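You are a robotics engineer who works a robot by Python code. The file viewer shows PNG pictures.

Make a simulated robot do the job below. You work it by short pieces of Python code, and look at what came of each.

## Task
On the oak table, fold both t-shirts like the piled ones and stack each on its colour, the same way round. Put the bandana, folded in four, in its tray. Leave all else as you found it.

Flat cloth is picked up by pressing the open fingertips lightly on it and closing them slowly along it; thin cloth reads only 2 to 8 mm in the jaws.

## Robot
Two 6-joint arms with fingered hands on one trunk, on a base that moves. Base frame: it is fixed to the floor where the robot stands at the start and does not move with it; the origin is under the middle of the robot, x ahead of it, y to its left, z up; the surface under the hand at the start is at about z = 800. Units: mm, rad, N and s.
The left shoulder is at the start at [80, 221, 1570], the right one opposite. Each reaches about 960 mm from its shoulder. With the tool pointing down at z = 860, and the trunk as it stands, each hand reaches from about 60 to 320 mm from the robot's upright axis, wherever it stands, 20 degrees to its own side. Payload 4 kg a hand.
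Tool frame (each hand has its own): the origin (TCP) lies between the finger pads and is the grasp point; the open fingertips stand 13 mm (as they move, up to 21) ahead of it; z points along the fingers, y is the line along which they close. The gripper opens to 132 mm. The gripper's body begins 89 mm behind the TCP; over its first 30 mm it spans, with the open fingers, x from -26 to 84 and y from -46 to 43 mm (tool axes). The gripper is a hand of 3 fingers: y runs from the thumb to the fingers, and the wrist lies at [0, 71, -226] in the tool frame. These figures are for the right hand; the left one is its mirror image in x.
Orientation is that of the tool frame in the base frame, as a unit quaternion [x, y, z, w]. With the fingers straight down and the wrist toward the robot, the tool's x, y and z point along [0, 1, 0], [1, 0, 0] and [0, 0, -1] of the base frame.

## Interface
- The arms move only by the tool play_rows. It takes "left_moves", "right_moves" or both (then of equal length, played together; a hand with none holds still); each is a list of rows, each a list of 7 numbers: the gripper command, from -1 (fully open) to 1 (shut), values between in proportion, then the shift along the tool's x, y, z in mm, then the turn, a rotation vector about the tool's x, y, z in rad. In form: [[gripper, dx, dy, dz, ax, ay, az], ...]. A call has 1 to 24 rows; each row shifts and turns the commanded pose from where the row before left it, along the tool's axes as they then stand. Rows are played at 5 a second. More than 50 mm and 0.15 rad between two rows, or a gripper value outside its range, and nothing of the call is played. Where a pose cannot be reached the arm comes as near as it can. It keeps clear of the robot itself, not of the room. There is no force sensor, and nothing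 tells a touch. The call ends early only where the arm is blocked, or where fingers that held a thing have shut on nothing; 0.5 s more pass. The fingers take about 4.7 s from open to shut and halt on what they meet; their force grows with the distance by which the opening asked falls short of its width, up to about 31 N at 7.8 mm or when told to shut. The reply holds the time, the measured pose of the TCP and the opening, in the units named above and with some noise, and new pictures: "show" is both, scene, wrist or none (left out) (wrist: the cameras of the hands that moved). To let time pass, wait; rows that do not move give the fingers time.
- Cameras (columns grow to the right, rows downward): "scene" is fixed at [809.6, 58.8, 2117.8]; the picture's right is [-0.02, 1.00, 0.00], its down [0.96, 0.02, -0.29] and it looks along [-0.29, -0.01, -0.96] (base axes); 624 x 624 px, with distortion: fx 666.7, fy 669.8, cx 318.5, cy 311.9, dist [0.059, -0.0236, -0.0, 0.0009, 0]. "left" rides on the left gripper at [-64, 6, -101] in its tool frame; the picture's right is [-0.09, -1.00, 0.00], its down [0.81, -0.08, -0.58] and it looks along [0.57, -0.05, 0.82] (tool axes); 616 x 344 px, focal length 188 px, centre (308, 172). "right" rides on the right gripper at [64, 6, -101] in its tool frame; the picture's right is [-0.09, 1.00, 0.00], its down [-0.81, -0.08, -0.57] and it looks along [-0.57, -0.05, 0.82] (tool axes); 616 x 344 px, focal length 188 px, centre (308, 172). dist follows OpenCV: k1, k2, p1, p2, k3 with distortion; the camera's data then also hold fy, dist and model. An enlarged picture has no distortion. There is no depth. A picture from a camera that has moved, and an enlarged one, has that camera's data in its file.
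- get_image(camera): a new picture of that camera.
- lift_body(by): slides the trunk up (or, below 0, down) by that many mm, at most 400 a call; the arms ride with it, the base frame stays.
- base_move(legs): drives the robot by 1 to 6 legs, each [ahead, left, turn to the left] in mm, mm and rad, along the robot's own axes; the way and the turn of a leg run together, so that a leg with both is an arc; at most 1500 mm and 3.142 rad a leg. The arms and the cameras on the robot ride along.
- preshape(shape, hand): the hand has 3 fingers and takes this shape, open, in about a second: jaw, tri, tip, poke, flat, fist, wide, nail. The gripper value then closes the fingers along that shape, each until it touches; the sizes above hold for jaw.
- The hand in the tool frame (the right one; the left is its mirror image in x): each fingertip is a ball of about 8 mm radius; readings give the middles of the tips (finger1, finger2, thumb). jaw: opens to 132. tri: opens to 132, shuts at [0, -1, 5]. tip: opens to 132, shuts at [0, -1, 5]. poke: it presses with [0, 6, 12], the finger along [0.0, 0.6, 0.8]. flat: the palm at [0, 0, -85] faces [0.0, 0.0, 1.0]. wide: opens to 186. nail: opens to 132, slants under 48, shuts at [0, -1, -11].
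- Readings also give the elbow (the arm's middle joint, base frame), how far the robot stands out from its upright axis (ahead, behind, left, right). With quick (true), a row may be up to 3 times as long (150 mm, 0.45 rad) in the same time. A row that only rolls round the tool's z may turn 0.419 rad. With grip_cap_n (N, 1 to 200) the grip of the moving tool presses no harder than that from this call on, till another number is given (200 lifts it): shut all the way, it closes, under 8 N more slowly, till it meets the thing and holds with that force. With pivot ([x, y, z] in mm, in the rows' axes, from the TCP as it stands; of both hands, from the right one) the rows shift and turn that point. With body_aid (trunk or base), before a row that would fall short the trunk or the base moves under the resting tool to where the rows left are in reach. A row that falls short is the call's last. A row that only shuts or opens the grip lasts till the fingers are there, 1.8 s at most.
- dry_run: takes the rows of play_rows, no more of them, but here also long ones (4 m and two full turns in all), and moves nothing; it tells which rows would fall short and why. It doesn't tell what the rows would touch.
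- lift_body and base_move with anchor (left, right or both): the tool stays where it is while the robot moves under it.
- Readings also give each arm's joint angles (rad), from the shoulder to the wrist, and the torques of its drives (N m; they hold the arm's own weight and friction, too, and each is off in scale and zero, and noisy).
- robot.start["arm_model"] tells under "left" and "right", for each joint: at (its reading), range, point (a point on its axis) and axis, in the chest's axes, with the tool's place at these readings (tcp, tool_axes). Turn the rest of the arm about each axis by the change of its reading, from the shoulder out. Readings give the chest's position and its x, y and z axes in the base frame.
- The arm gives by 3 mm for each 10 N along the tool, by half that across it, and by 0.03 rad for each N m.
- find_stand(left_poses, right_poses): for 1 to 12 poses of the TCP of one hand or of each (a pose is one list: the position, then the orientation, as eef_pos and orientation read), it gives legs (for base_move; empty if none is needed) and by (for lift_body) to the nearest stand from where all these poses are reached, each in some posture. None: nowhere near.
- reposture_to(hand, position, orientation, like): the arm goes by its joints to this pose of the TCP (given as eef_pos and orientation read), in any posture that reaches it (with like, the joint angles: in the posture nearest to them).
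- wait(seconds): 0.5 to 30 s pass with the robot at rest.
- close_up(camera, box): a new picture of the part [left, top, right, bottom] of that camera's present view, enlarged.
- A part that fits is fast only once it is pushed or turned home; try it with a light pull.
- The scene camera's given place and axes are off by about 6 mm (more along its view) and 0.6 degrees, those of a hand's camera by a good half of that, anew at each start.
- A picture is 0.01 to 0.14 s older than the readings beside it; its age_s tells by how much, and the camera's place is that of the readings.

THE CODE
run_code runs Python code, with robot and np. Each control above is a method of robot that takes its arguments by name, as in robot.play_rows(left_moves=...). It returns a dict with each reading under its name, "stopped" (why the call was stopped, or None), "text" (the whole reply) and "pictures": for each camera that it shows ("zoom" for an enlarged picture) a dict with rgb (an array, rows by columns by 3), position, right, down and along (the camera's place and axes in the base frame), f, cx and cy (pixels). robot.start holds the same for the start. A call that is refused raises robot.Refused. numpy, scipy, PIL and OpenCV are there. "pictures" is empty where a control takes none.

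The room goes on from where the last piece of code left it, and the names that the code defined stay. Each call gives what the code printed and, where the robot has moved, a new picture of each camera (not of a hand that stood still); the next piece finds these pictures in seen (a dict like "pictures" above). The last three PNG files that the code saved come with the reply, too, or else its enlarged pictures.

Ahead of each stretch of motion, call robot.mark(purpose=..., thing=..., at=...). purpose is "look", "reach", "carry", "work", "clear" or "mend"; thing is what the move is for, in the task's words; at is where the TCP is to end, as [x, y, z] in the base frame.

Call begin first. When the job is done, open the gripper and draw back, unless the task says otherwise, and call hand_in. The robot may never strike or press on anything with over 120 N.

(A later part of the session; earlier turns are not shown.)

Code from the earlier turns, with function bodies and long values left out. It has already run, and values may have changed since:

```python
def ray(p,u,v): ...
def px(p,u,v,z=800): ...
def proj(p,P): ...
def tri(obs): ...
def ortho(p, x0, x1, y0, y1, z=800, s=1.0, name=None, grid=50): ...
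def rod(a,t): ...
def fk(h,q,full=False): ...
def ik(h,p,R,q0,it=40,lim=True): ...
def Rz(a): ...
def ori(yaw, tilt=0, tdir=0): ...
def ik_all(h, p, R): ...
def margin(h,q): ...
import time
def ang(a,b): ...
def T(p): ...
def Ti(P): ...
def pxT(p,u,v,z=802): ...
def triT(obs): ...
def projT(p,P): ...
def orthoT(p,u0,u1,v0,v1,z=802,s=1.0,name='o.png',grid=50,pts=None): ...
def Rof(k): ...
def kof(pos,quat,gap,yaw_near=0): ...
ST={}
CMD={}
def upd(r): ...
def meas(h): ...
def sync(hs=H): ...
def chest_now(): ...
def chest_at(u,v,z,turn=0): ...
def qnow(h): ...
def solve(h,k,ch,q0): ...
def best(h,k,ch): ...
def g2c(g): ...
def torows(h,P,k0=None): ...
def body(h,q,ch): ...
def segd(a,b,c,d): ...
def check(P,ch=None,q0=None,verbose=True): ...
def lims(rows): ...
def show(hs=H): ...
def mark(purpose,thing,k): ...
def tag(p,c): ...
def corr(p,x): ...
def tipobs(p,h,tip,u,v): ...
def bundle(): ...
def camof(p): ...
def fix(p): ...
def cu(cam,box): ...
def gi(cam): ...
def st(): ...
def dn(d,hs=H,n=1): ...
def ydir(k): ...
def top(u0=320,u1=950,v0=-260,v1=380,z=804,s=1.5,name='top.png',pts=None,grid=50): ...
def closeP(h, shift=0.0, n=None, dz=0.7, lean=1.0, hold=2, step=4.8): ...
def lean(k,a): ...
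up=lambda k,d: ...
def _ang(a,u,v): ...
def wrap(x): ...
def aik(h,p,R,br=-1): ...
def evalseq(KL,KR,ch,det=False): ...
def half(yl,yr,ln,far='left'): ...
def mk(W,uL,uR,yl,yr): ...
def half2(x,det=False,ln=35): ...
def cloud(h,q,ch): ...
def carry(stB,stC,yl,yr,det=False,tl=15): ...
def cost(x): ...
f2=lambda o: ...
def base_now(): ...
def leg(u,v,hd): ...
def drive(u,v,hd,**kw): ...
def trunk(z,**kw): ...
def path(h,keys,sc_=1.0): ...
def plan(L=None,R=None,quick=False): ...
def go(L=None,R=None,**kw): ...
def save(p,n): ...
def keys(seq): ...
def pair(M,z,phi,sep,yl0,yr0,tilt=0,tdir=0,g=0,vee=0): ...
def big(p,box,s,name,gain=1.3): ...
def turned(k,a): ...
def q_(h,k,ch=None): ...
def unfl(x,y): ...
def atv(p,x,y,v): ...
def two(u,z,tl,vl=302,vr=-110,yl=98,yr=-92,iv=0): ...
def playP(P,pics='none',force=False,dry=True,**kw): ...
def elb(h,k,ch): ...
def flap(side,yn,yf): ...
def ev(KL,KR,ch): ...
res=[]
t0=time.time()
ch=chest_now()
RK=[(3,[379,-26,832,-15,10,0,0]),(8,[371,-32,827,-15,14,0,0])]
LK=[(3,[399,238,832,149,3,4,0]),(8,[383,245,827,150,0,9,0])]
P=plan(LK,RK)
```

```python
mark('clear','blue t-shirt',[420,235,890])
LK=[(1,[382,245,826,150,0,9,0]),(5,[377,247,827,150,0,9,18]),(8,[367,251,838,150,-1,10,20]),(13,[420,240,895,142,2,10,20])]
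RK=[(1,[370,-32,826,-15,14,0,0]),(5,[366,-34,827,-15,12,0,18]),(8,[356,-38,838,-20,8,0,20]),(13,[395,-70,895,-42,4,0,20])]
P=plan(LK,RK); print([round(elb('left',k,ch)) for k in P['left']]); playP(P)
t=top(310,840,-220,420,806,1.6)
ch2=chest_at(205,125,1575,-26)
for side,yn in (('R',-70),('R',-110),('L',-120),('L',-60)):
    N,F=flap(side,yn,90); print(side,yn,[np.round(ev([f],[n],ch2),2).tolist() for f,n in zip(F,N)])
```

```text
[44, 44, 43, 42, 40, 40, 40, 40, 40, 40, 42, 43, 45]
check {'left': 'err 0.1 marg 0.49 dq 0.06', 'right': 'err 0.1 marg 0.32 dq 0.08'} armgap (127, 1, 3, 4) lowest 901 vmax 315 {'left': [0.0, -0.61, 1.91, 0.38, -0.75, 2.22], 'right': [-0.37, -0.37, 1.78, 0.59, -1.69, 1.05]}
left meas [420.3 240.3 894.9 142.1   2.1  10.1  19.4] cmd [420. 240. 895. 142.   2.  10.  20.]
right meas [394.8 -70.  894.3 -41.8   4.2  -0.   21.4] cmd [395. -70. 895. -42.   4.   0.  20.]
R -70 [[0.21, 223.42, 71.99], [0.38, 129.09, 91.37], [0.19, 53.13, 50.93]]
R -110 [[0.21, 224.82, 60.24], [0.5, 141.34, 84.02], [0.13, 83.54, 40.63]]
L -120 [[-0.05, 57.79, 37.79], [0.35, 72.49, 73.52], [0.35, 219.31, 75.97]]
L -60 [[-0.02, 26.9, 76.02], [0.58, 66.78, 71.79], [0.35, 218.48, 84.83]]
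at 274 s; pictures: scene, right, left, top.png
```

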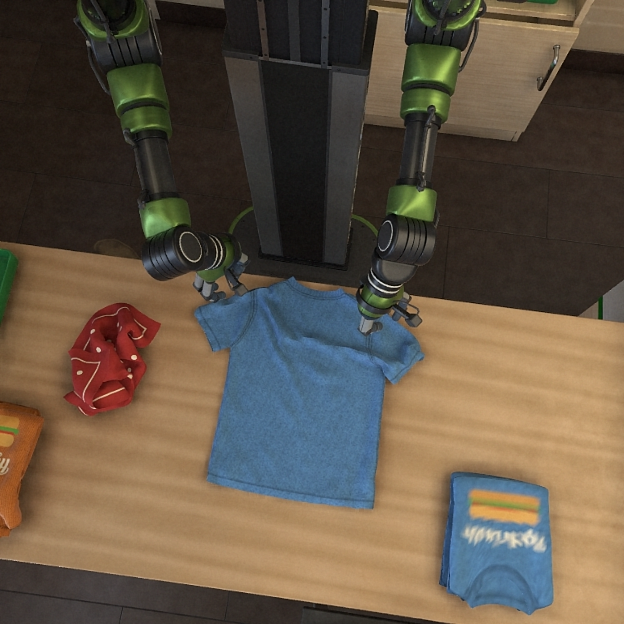

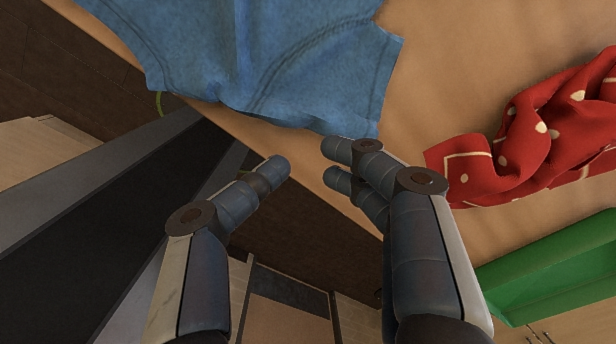

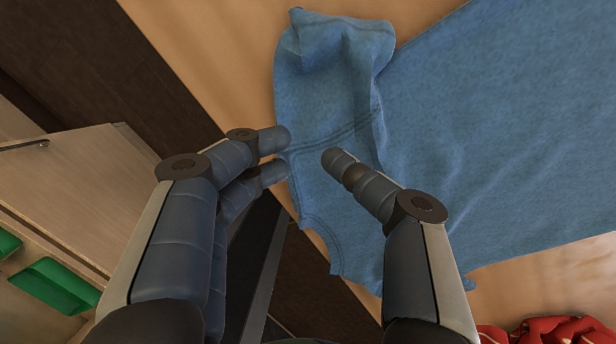

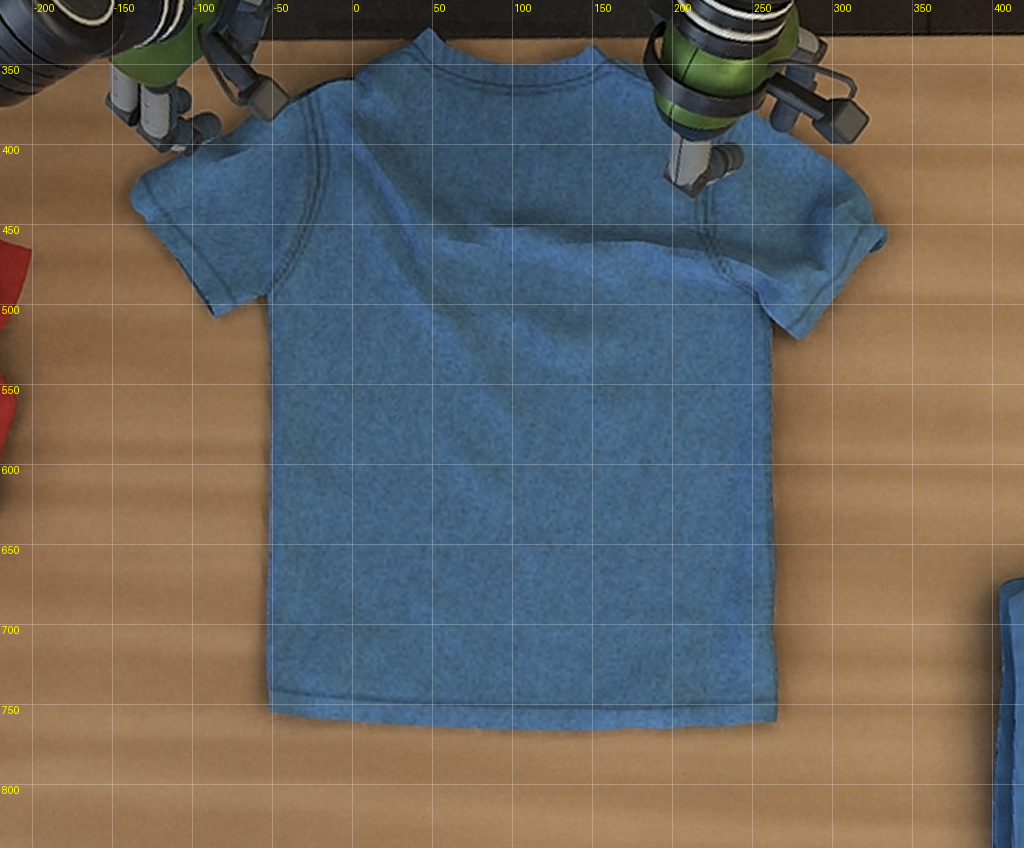

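```python
RF_R=[[438,-104,816,-70,0,0,0],[433,15,905,-90,0,-10,0],[433,123,830,-108,0,-28,0],[433,165,835,-108,0,-8,0]]
RF_L=[[738,-31,816,90,0,0,0],[738,17,850,90,0,-14,0],[738,52,826,90,0,-30,0],[738,92,832,90,0,-10,0]]
LF_R=[[452,308,816,-115,0,0,0],[445,195,905,-95,0,10,0],[442,88,832,-72,0,28,0],[442,50,838,-72,0,8,0]]
LF_L=[[745,244,816,90,0,0,0],[745,196,850,90,0,14,0],[745,162,828,90,0,30,0],[745,122,834,90,0,10,0]]
A=lambda x:[np.array(k,float) for k in x]
res=[]
for cz in (1540,1560,1578):
  for hd in (-22,-28,-34):
    for u in (185,205):
      for v in (120,150,180,210):
        c_=chest_at(u,v,cz,hd); o=[ev(A(RF_L),A(RF_R),c_),ev(A(LF_L),A(LF_R),c_)]
        res.append((round(min(min(a[0]*200,a[1],a[2]+10) for a in o)),cz,hd,u,v,np.round(o,2).tolist()))
res.sort(key=lambda x:-x[0])
for r_ in res[:14]: print(r_)
```

```text
(49, 1578, -28, 205, 120, [[0.25, 74.62, 50.11], [0.25, 52.08, 38.87]])
(49, 1578, -34, 205, 180, [[0.25, 90.18, 64.28], [0.36, 59.03, 38.61]])
(48, 1560, -34, 205, 210, [[0.24, 89.61, 77.62], [0.29, 55.33, 47.27]])
(47, 1560, -28, 205, 180, [[0.23, 84.45, 74.95], [0.33, 51.61, 45.18]])
(46, 1578, -34, 185, 150, [[0.23, 80.55, 51.06], [0.26, 54.78, 42.57]])
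(45, 1560, -34, 185, 180, [[0.27, 75.13, 62.13], [0.37, 45.0, 42.61]])
(45, 1578, -28, 205, 150, [[0.22, 88.59, 61.14], [0.3, 58.09, 40.0]])
(45, 1578, -34, 205, 150, [[0.29, 76.36, 53.65], [0.3, 51.26, 35.41]])
(44, 1560, -28, 185, 150, [[0.24, 73.14, 60.1], [0.33, 44.25, 44.84]])
(43, 1560, -34, 205, 180, [[0.27, 73.23, 67.78], [0.36, 42.78, 39.07]])
(42, 1578, -34, 205, 120, [[0.3, 64.26, 43.13], [0.22, 47.5, 31.77]])
(41, 1560, -28, 205, 150, [[0.3, 69.03, 64.52], [0.26, 40.85, 39.06]])
(40, 1540, -22, 205, 180, [[0.2, 79.26, 60.24], [0.2, 45.09, 53.9]])
(39, 1540, -34, 185, 210, [[0.2, 75.34, 73.39], [0.26, 41.04, 48.6]])
at 274 s; pictures: none, as the robot has not moved
```

```python
mark('reach','blue t-shirt',[738,-31,858])
drive(203,135,-28)
LK=[(9,[660,100,900,98,3,4,18]),(16,[738,-31,856,90,0,0,18])]; RK=[(9,[415,-75,885,-70,0,0,20]),(16,[438,-104,856,-70,0,0,20])]
go(LK,RK)
gl=gi('left'); gr=gi('right'); orthoT(gl,660,820,-120,60,804,4,'l.png',20); orthoT(gr,370,530,-190,-10,805,4,'r.png',20)
```

```text
base [200.4 141.4 -28.1] None
left meas [543.2 202.9 895.4 114.7   6.5   8.2  19.4] cmd [543.2 202.9 895.4 114.7   6.5   8.2  20. ]
right meas [378.1 -61.  894.2 -68.9   3.7  -1.9  21.4] cmd [378.1 -61.  894.2 -68.9   3.7  -1.9  20. ]
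check {'left': 'err 0.0 marg 0.58 dq 0.15', 'right': 'err 0.1 marg 0.25 dq 0.03'} armgap (163, 10, 3, 4) lowest 935 vmax 429 {'left': [-0.12, 0.28, 0.95, 0.72, -0.92, 1.82], 'right': [-0.23, -0.13, 1.45, 0.57, -1.73, 0.94]}
left meas [739.2 -29.4 855.8  90.1   0.2   0.   18. ] cmd [738. -31. 856.  90.   0.   0.  18.]
right meas [ 438.9 -102.6  856.2  -70.    -0.2   -0.2   21.4] cmd [ 438. -104.  856.  -70.    0.    0.   20.]
at 279 s; pictures: scene, right, left, l.png, r.png
```

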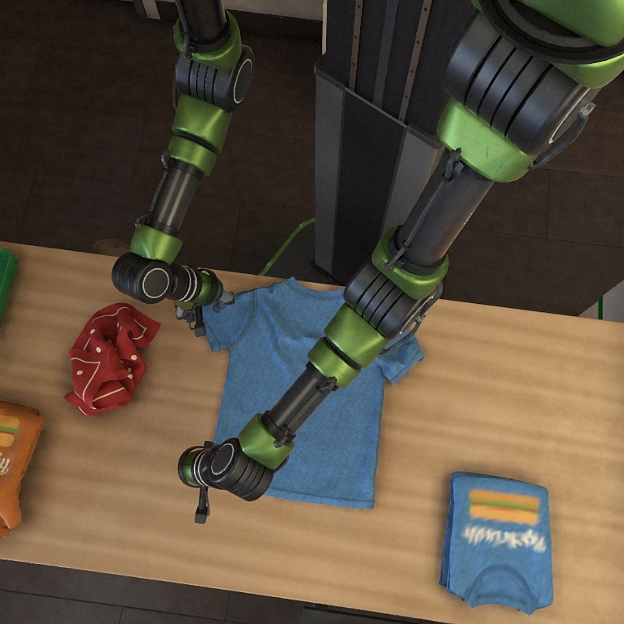

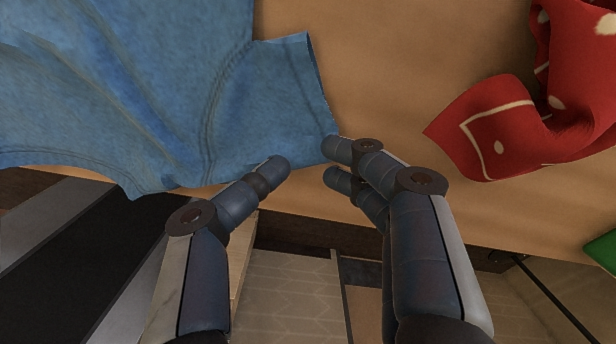

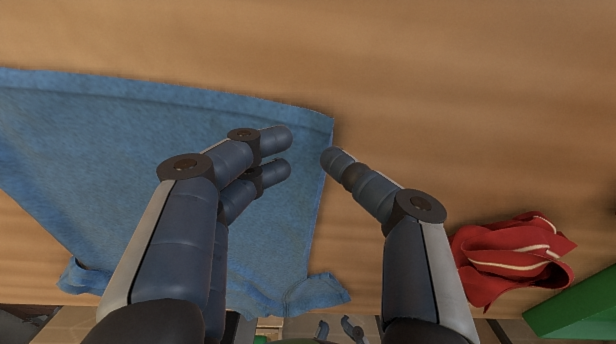

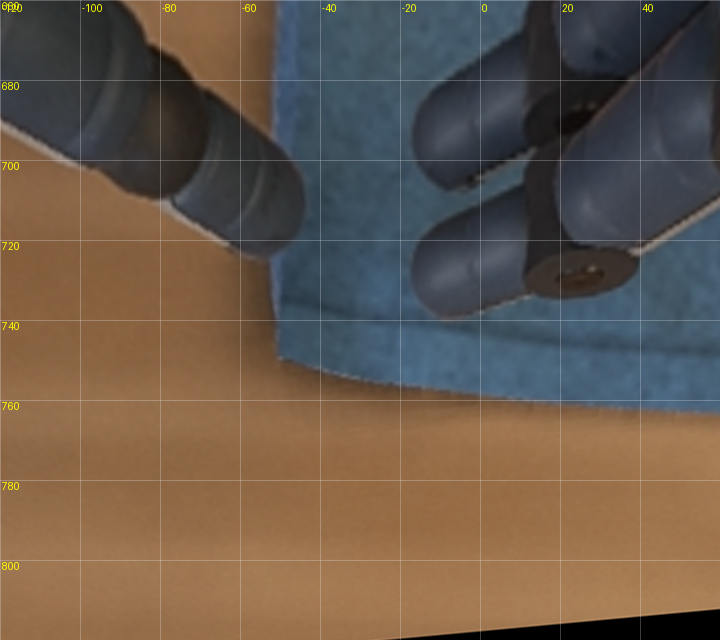

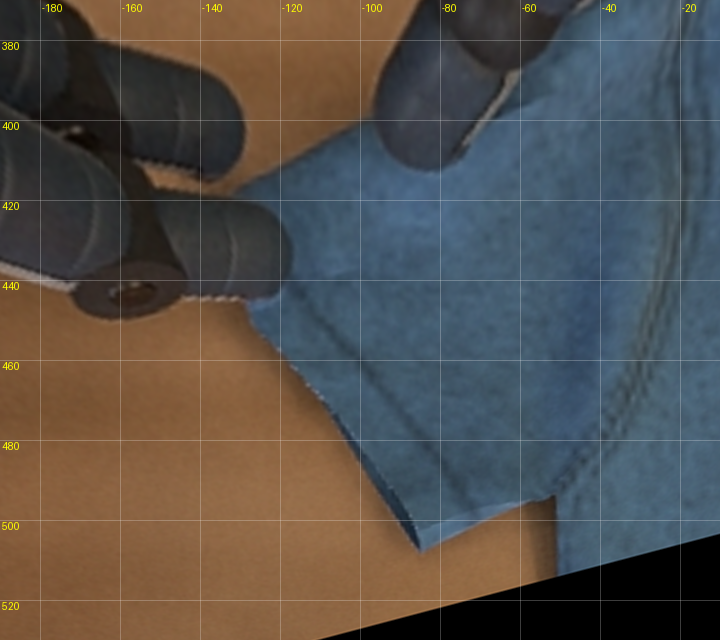

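```python
kl=lean([734.5,-31.5,814.8,90,0,0,18],1.5); kr=lean([436.5,-105.5,815,-68,0,0,20],1.5)
mark('reach','blue t-shirt',kl)
go(L=[(4,up(kl,9)),(6,kl)],R=[(4,up(kr,9)),(6,kr)]); st()
playP({'left':closeP('left',14,n=4,dz=0,lean=0,hold=3),'right':closeP('right',-15,n=4,dz=0,lean=0,hold=3)}); st()
d1=cu('left',[200,80,420,220]); d2=cu('right',[200,80,420,220])
```

```text
check {'left': 'err 0.0 marg 0.65 dq 0.09', 'right': 'err 0.1 marg 0.30 dq 0.05'} armgap (172, 5, 3, 4) lowest 894 vmax 354 {'left': [-0.14, 0.37, 0.68, 0.79, -0.79, 1.7], 'right': [-0.24, -0.1, 1.29, 0.53, -1.62, 0.85]}
left meas [736.4 -30.5 815.6  90.1   0.    1.2  19. ] cmd [734.5 -31.5 814.8  90.    0.    1.5  18. ]
right meas [ 438.  -104.7  816.3  -68.     0.5   -1.4   21.8] cmd [ 436.5 -105.5  815.   -68.     0.6   -1.4   20. ]
  left dz 0.8 z 815.6 gap 19.0 [[-11.7, 17.9, 5.0], [12.6, 17.0, 4.5], [0.3, -17.8, 3.7]] [-0.18, 12.66, -0.47, 4.18, 0.22, 0.21, -0.04]
  right dz 1.3 z 816.3 gap 21.8 [[11.7, 17.8, 4.3], [-12.8, 18.0, 5.6], [-0.2, -18.5, 3.8]] [-2.58, 5.16, -2.39, 7.61, 0.27, -0.78, 0.03]
check {'left': 'err 0.1 marg 0.66 dq 0.03', 'right': 'err 0.0 marg 0.39 dq 0.01'} armgap (173, 0, 3, 4) lowest 894 vmax 354 {'left': [-0.12, 0.33, 0.74, 0.78, -0.82, 1.7], 'right': [-0.28, -0.12, 1.31, 0.55, -1.6, 0.88]}
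left meas [735.8 -16.3 814.7  90.1  -0.1   1.1   9.9] cmd [734.5 -17.5 814.8  90.    0.    1.5   0. ]
right meas [431.4 -90.8 815.1 -68.    0.5  -1.4   9.2] cmd [430.9 -91.6 815.  -68.    0.6  -1.4   0. ]
  left dz -0.1 z 814.7 gap 9.9 [[-12.0, 6.4, 2.3], [11.5, 5.6, 2.4], [0.7, -4.2, -0.5]] [0.19, 12.04, -0.39, 5.78, 0.15, -0.06, 0.13]
  right dz 0.1 z 815.1 gap 9.2 [[12.6, 6.6, 2.3], [-12.1, 6.7, 3.2], [-0.2, -4.5, -1.2]] [-2.37, 3.9, -1.94, 7.78, 0.42, -0.91, 0.09]
at 284 s; pictures: scene, right, left, 353_zoom.png, 354_zoom.png
```

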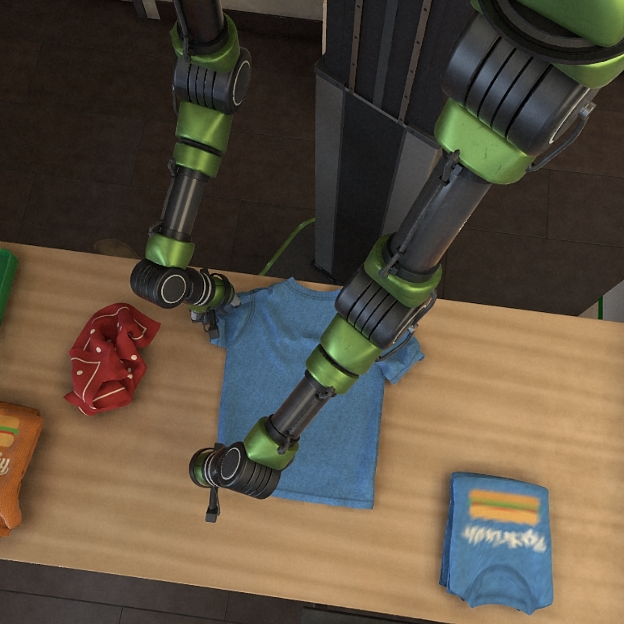

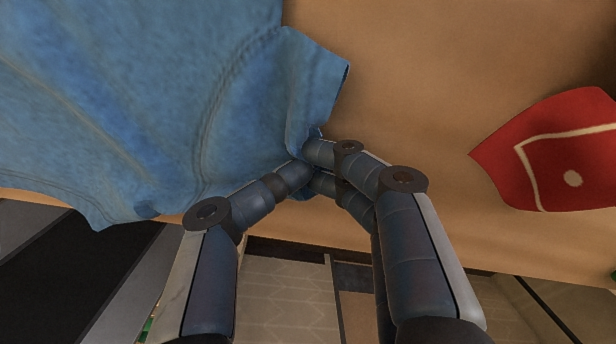

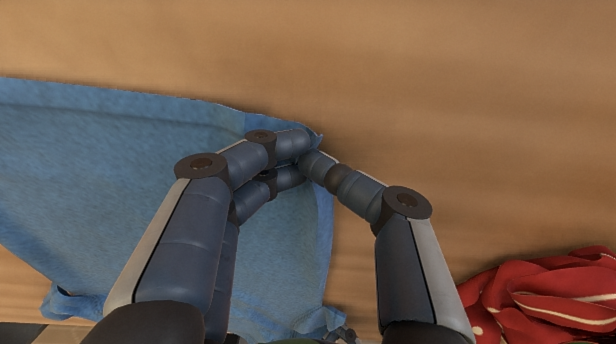

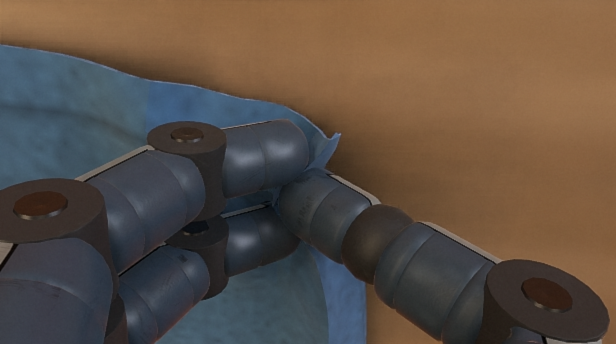

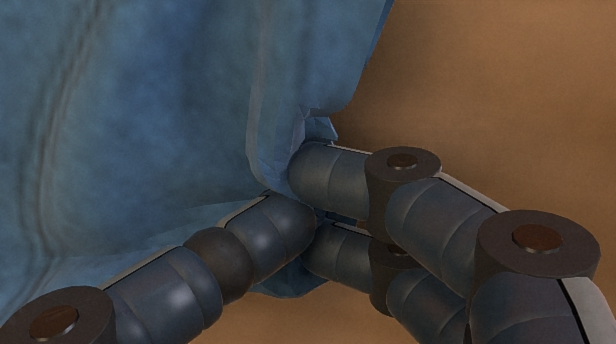

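```python
mark('work','blue t-shirt',[432,117,836])
go(L=[(3,[735,-13,830,90,0,0,0]),(6,[735,-2,843,90,0,-4,0]),(10,[735.5,17,849,90,0,-12,0]),(14,[736,35,842,90,0,-21,0]),(17,[736,45,832,90,0,-27,0]),(19,[736,49,825,90,0,-30,0])],
   R=[(3,[431,-85,846,-69,0,-1,0]),(6,[431,-53,884,-75,0,-4,0]),(10,[431,13,905,-86,0,-11,0]),(14,[431,76,886,-97,0,-19,0]),(17,[431,106,856,-103,0,-24,0]),(19,[431,117,838,-106,0,-26,0])]); st()
t=top(310,840,-220,420,806,1.6)
```

```text
check {'left': 'err 0.1 marg 0.64 dq 0.07', 'right': 'err 0.0 marg 0.32 dq 0.13'} armgap (79, 15, 1, 2) lowest 887 vmax 354 {'left': [0.28, 0.23, 0.68, 1.4, -1.2, 0.98], 'right': [-1.27, -0.02, 1.3, 0.04, -1.0, 2.58]}
left meas [736.4  49.7 824.4  90.   -0.  -29.8   8.2] cmd [736.  49. 825.  90.   0. -30.   0.]
right meas [ 432.5  117.7  837.6 -105.9    0.1  -26.1    8.8] cmd [ 431.  117.  838. -106.    0.  -26.    0.]
  left dz -0.6 z 824.4 gap 8.2 [[-12.0, 6.4, 2.3], [10.9, 5.6, 1.4], [0.7, -4.2, -0.5]] [-0.5, 10.82, -0.33, 4.45, 0.69, -0.37, -0.01]
  right dz -0.4 z 837.6 gap 8.8 [[12.6, 6.6, 2.3], [-12.1, 6.7, 3.2], [-0.2, -4.5, -1.2]] [-2.99, 6.87, -2.2, 9.08, 0.17, -0.42, 0.0]
at 289 s; pictures: scene, right, left, top.png
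```

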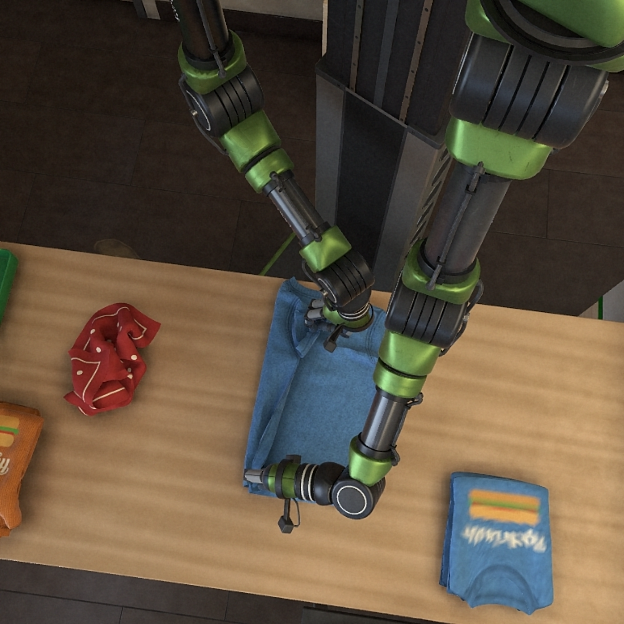

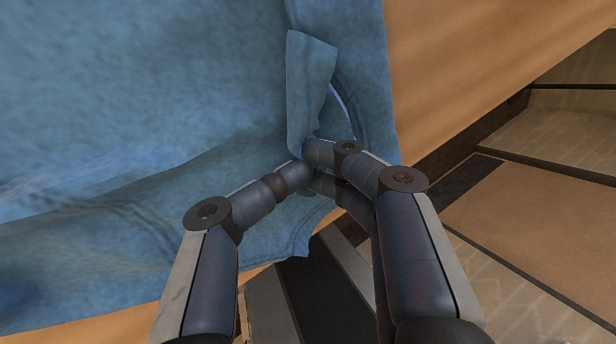

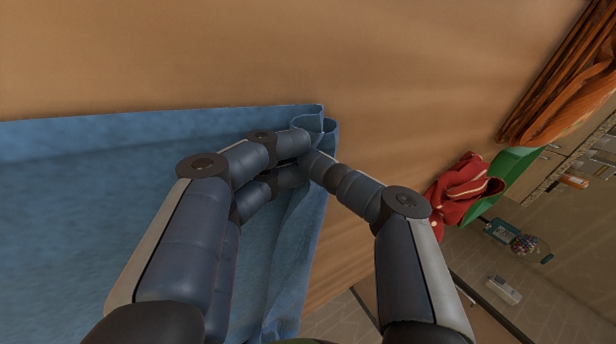

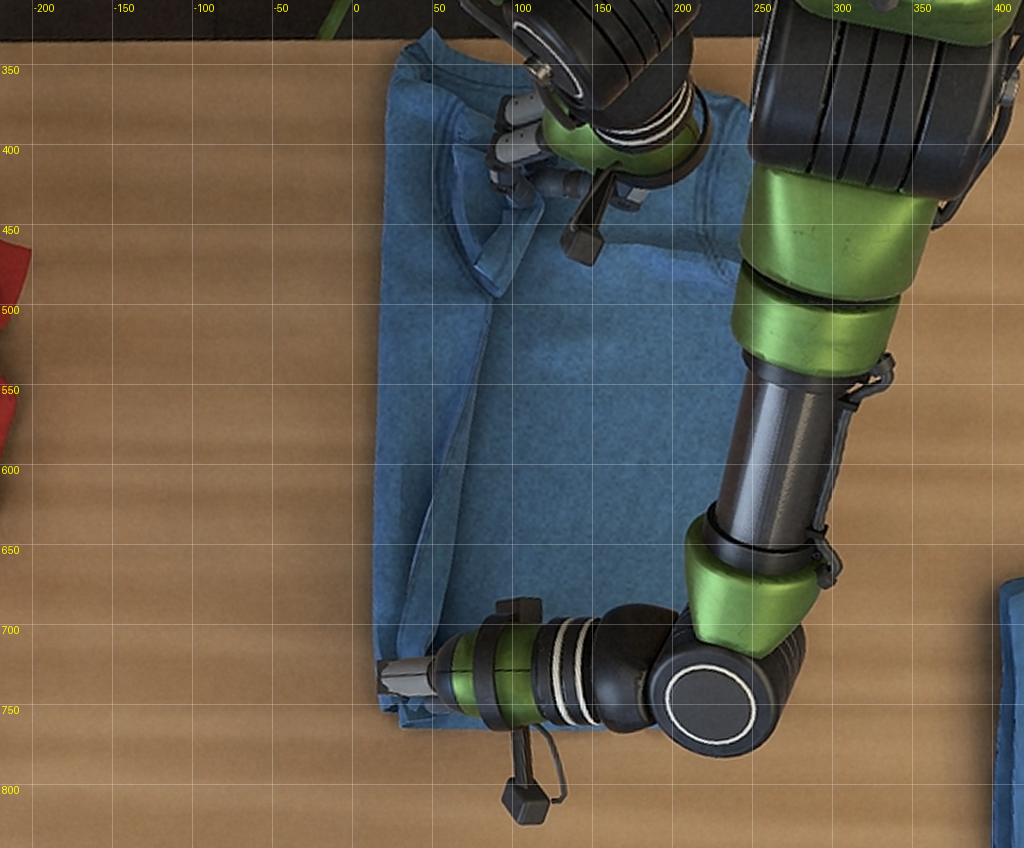

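```python
mark('clear','blue t-shirt',[745,244,858])
LK=[(2,[736,55,823,90,0,-30,0]),(6,[736,64,828,90,0,-23,21]),(9,[736,90,831,90,0,-8,21]),(11,[737,112,842,90,0,-2,20]),(15,[741,185,868,90,0,0,18]),(20,[744,244,857,90,0,0,18])]
RK=[(2,[431,119,835,-106,0,-26,0]),(6,[431,128,835,-106,0,-20,22]),(9,[432,158,835,-106,0,-7,22]),(11,[434,182,850,-107,0,-2,21]),(15,[443,250,875,-111,0,0,20]),(20,[452,305,862,-115,0,0,20])]
go(LK,RK)
gl=gi('left'); gr=gi('right'); orthoT(gl,660,820,150,330,804,4,'l.png',20); orthoT(gr,380,540,200,380,806,4,'r.png',20); t=top(310,840,-120,420,806,1.6)
```

```text
check {'left': 'err 0.1 marg 0.61 dq 0.13', 'right': 'err 0.0 marg 0.23 dq 0.10'} armgap (14, 18, 0, 2) lowest 885 vmax 377 {'left': [0.53, 0.03, 1.28, 0.71, -1.4, 1.37], 'right': [-1.4, 0.17, 1.13, 0.25, -0.62, 2.77]}
left meas [744.5 245.1 856.1  89.9  -0.2  -0.4  17.3] cmd [744. 244. 857.  90.   0.   0.  18.]
right meas [ 452.9  306.1  861.3 -114.9   -0.2   -0.3   21.1] cmd [ 452.  305.  862. -115.    0.    0.   20.]
at 294 s; pictures: scene, right, left, l.png, r.png, top.png
```

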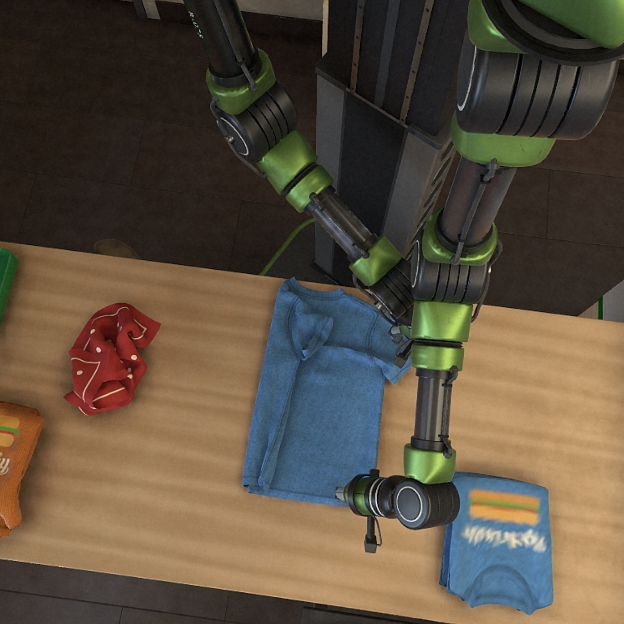

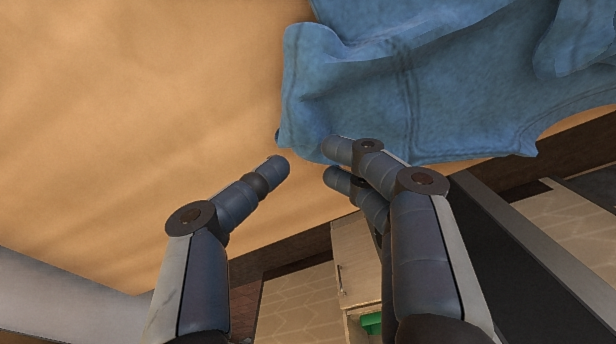

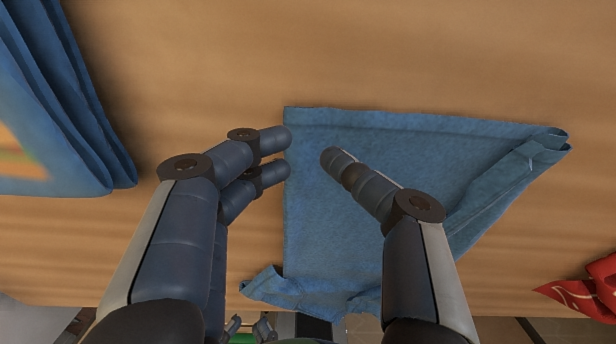

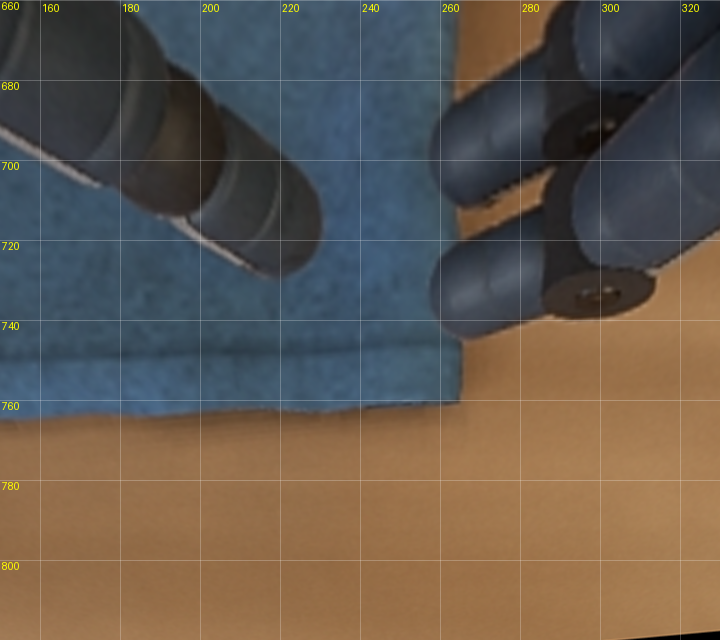

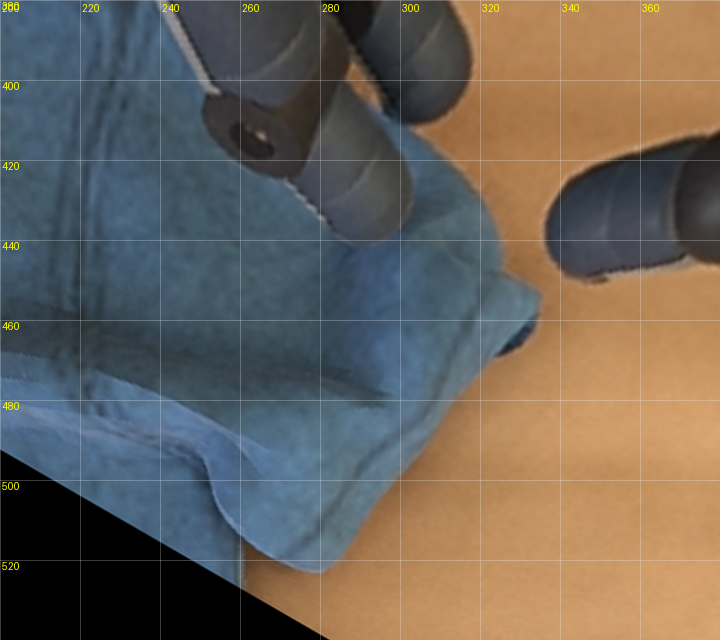

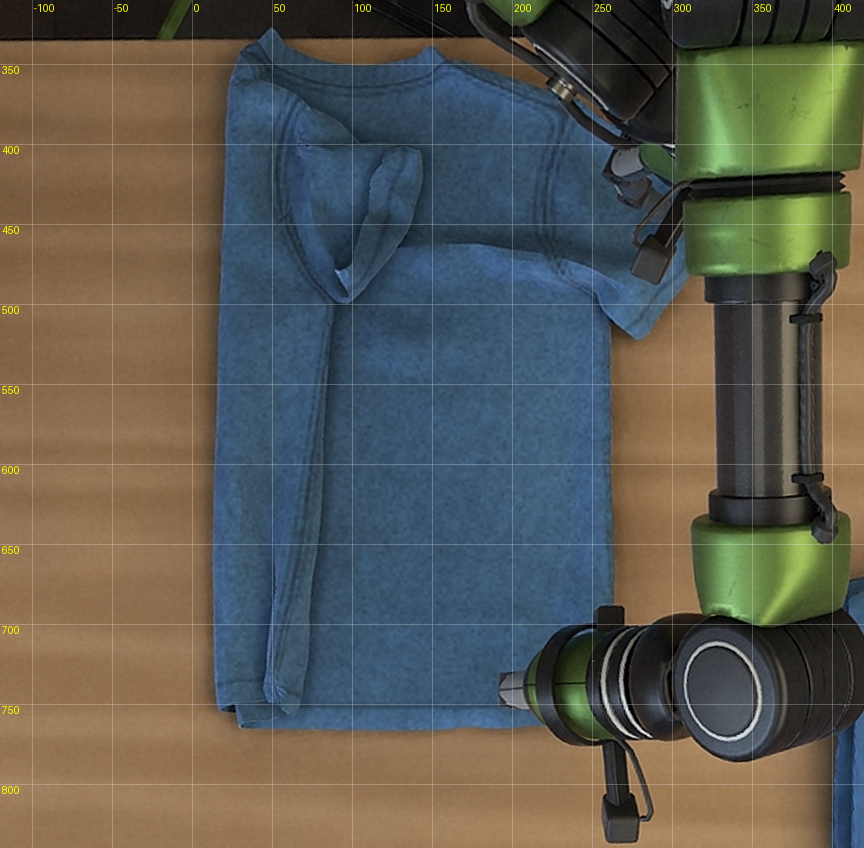

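```python
z1=save(cu('left',[440,100,600,260]),'z1.png'); z2=save(cu('right',[440,0,616,170]),'z2.png'); z3=top(330,790,-10,170,810,2.6,'z3.png')
```

```text
at 294 s; pictures: z1.png, z2.png, z3.png
```

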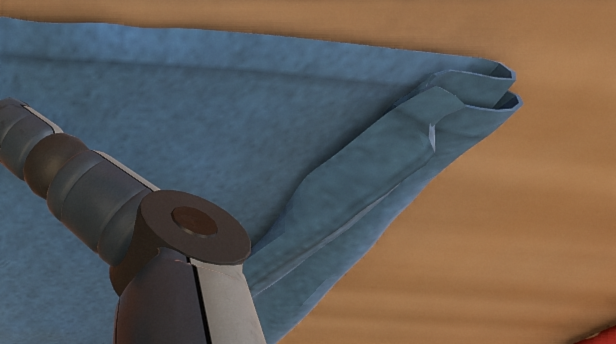

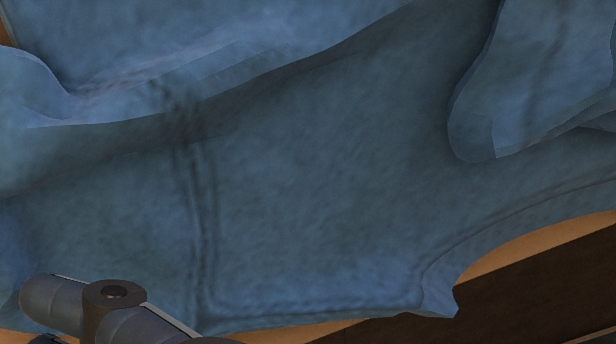

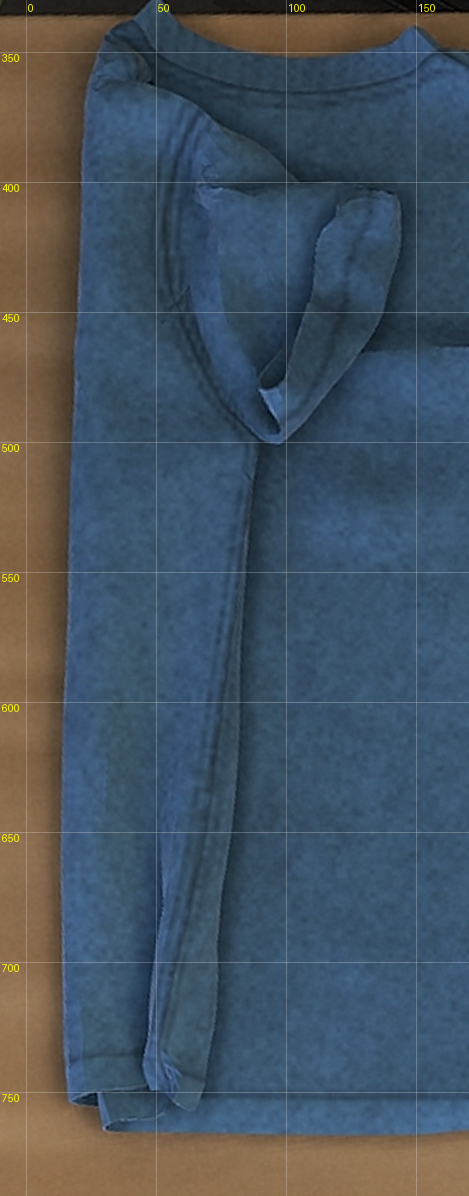

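```python
kl=lean([742,242,814.8,90,0,0,18],1.5); kr=lean([453,307.5,815.2,-115,0,0,20],1.5)
mark('reach','blue t-shirt',kl)
go(L=[(4,up(kl,9)),(6,kl)],R=[(4,up(kr,9)),(6,kr)]); st()
playP({'left':closeP('left',-14,n=4,dz=0,lean=0,hold=3),'right':closeP('right',15,n=4,dz=0,lean=0,hold=3)}); st()
d1=cu('left',[200,80,420,220]); d2=cu('right',[200,80,420,220])
```

```text
check {'left': 'err 0.1 marg 0.64 dq 0.04', 'right': 'err 0.1 marg 0.25 dq 0.06'} armgap (25, 0, 1, 2) lowest 894 vmax 374 {'left': [0.51, 0.08, 1.09, 0.71, -1.27, 1.3], 'right': [-1.4, 0.27, 0.83, 0.31, -0.47, 2.69]}
left meas [742.9 242.4 815.8  89.9   0.    1.3  18.7] cmd [742.  242.  814.8  90.    0.    1.5  18. ]
right meas [ 454.8  309.2  816.5 -114.9   -0.6   -1.1   20.4] cmd [ 453.   307.5  815.2 -115.    -0.6   -1.4   20. ]
  left dz 1.0 z 815.8 gap 18.7 [[-11.7, 16.9, 4.6], [12.2, 16.1, 5.2], [-0.3, -16.7, 3.8]] [-0.28, 6.56, -0.35, 4.79, -0.31, 0.39, -0.02]
  right dz 1.3 z 816.5 gap 20.4 [[12.5, 18.4, 4.9], [-11.7, 18.2, 4.8], [0.4, -18.1, 4.2]] [-2.97, 11.35, -1.86, 6.57, 0.22, -0.44, 0.1]
check {'left': 'err 0.1 marg 0.74 dq 0.02', 'right': 'err 0.1 marg 0.31 dq 0.02'} armgap (55, 0, 1, 2) lowest 894 vmax 365 {'left': [0.47, 0.09, 1.08, 0.71, -1.25, 1.33], 'right': [-1.4, 0.23, 0.9, 0.31, -0.49, 2.69]}
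left meas [742.5 229.1 813.9  89.9   0.    1.5   9.9] cmd [742.  228.  814.8  90.    0.    1.5   0. ]
right meas [ 447.4  294.4  814.4 -114.9   -0.8   -1.3   10.2] cmd [ 446.7  293.9  815.2 -115.    -0.6   -1.4    0. ]
  left dz -0.9 z 813.9 gap 9.9 [[-11.9, 7.1, 2.2], [12.1, 4.9, 2.3], [-0.7, -4.8, -1.1]] [-0.4, 8.15, -0.35, 5.6, 0.39, -0.14, 0.05]
  right dz -0.8 z 814.4 gap 10.2 [[12.4, 7.0, 1.6], [-11.8, 7.0, 2.7], [-0.1, -5.0, -1.3]] [-3.07, 10.97, -1.92, 8.43, 0.1, -0.41, 0.12]
at 299 s; pictures: scene, right, left, 373_zoom.png, 374_zoom.png
```

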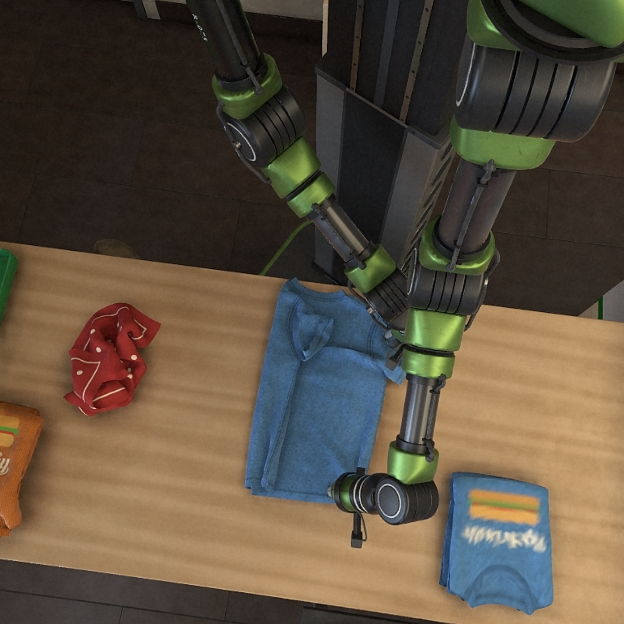

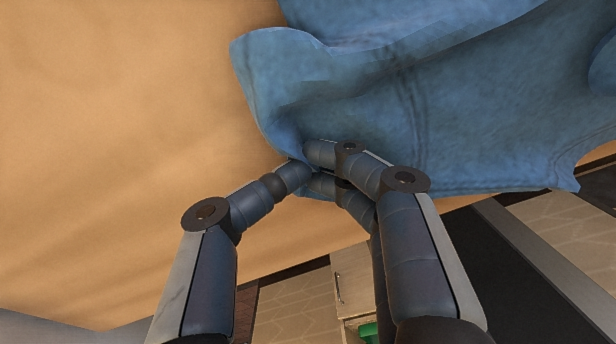

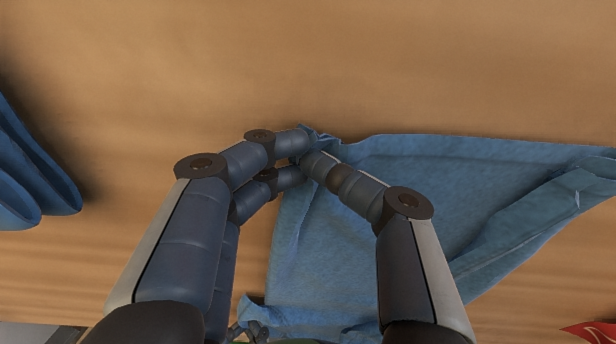

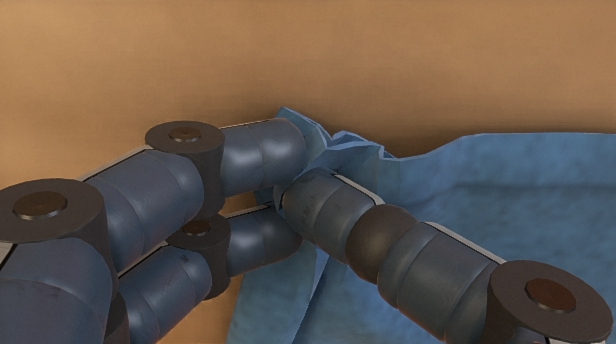

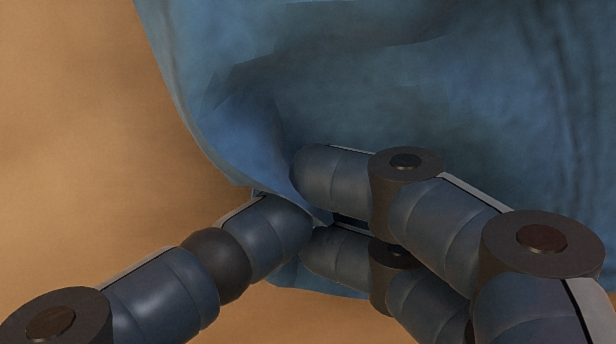

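```python
mark('work','blue t-shirt',[447,102,840])
go(L=[(3,[742,225,831,90,0,0,0]),(6,[742,212,846,90,0,4,0]),(10,[742,190,853,90,0,12,0]),(14,[742,169,845,90,0,21,0]),(17,[742,157,834,90,0,27,0]),(19,[742,153,826,90,0,30,0])],
   R=[(3,[447,288,844,-114,0,1,0]),(6,[447,258,880,-108,0,4,0]),(10,[447,198,899,-96,0,11,0]),(14,[447,139,883,-83,0,19,0]),(17,[447,112,857,-76,0,24,0]),(19,[447,102,841,-73,0,26,0])]); st()
t=top(310,840,-120,420,808,1.6); z2=save(cu('right',[100,0,450,230]),'z2.png')
```

```text
check {'left': 'err 0.1 marg 0.70 dq 0.05', 'right': 'err 0.0 marg 0.31 dq 0.14'} armgap (38, 4, 1, 2) lowest 888 vmax 359 {'left': [-0.0, 0.22, 0.96, 0.17, -1.1, 1.99], 'right': [-0.6, -0.06, 1.15, 1.14, -1.46, 0.96]}
left meas [742.2 153.3 824.7  90.2  -0.3  29.7   9.9] cmd [742. 153. 826.  90.   0.  30.   0.]
right meas [447.2 101.8 840.9 -73.3  -0.4  25.9   9.9] cmd [447. 102. 841. -73.   0.  26.   0.]
  left dz -1.3 z 824.7 gap 9.9 [[-11.9, 7.1, 2.2], [12.1, 4.9, 2.3], [-0.7, -4.8, -1.1]] [-0.64, 10.78, -0.4, 5.72, -0.13, 0.11, 0.08]
  right dz -0.1 z 840.9 gap 9.9 [[12.4, 7.0, 1.6], [-11.8, 7.0, 2.7], [-0.3, -3.9, -1.4]] [-2.71, 6.7, -2.15, 7.43, 0.71, -1.05, -0.02]
at 304 s; pictures: scene, right, left, top.png, z2.png
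```

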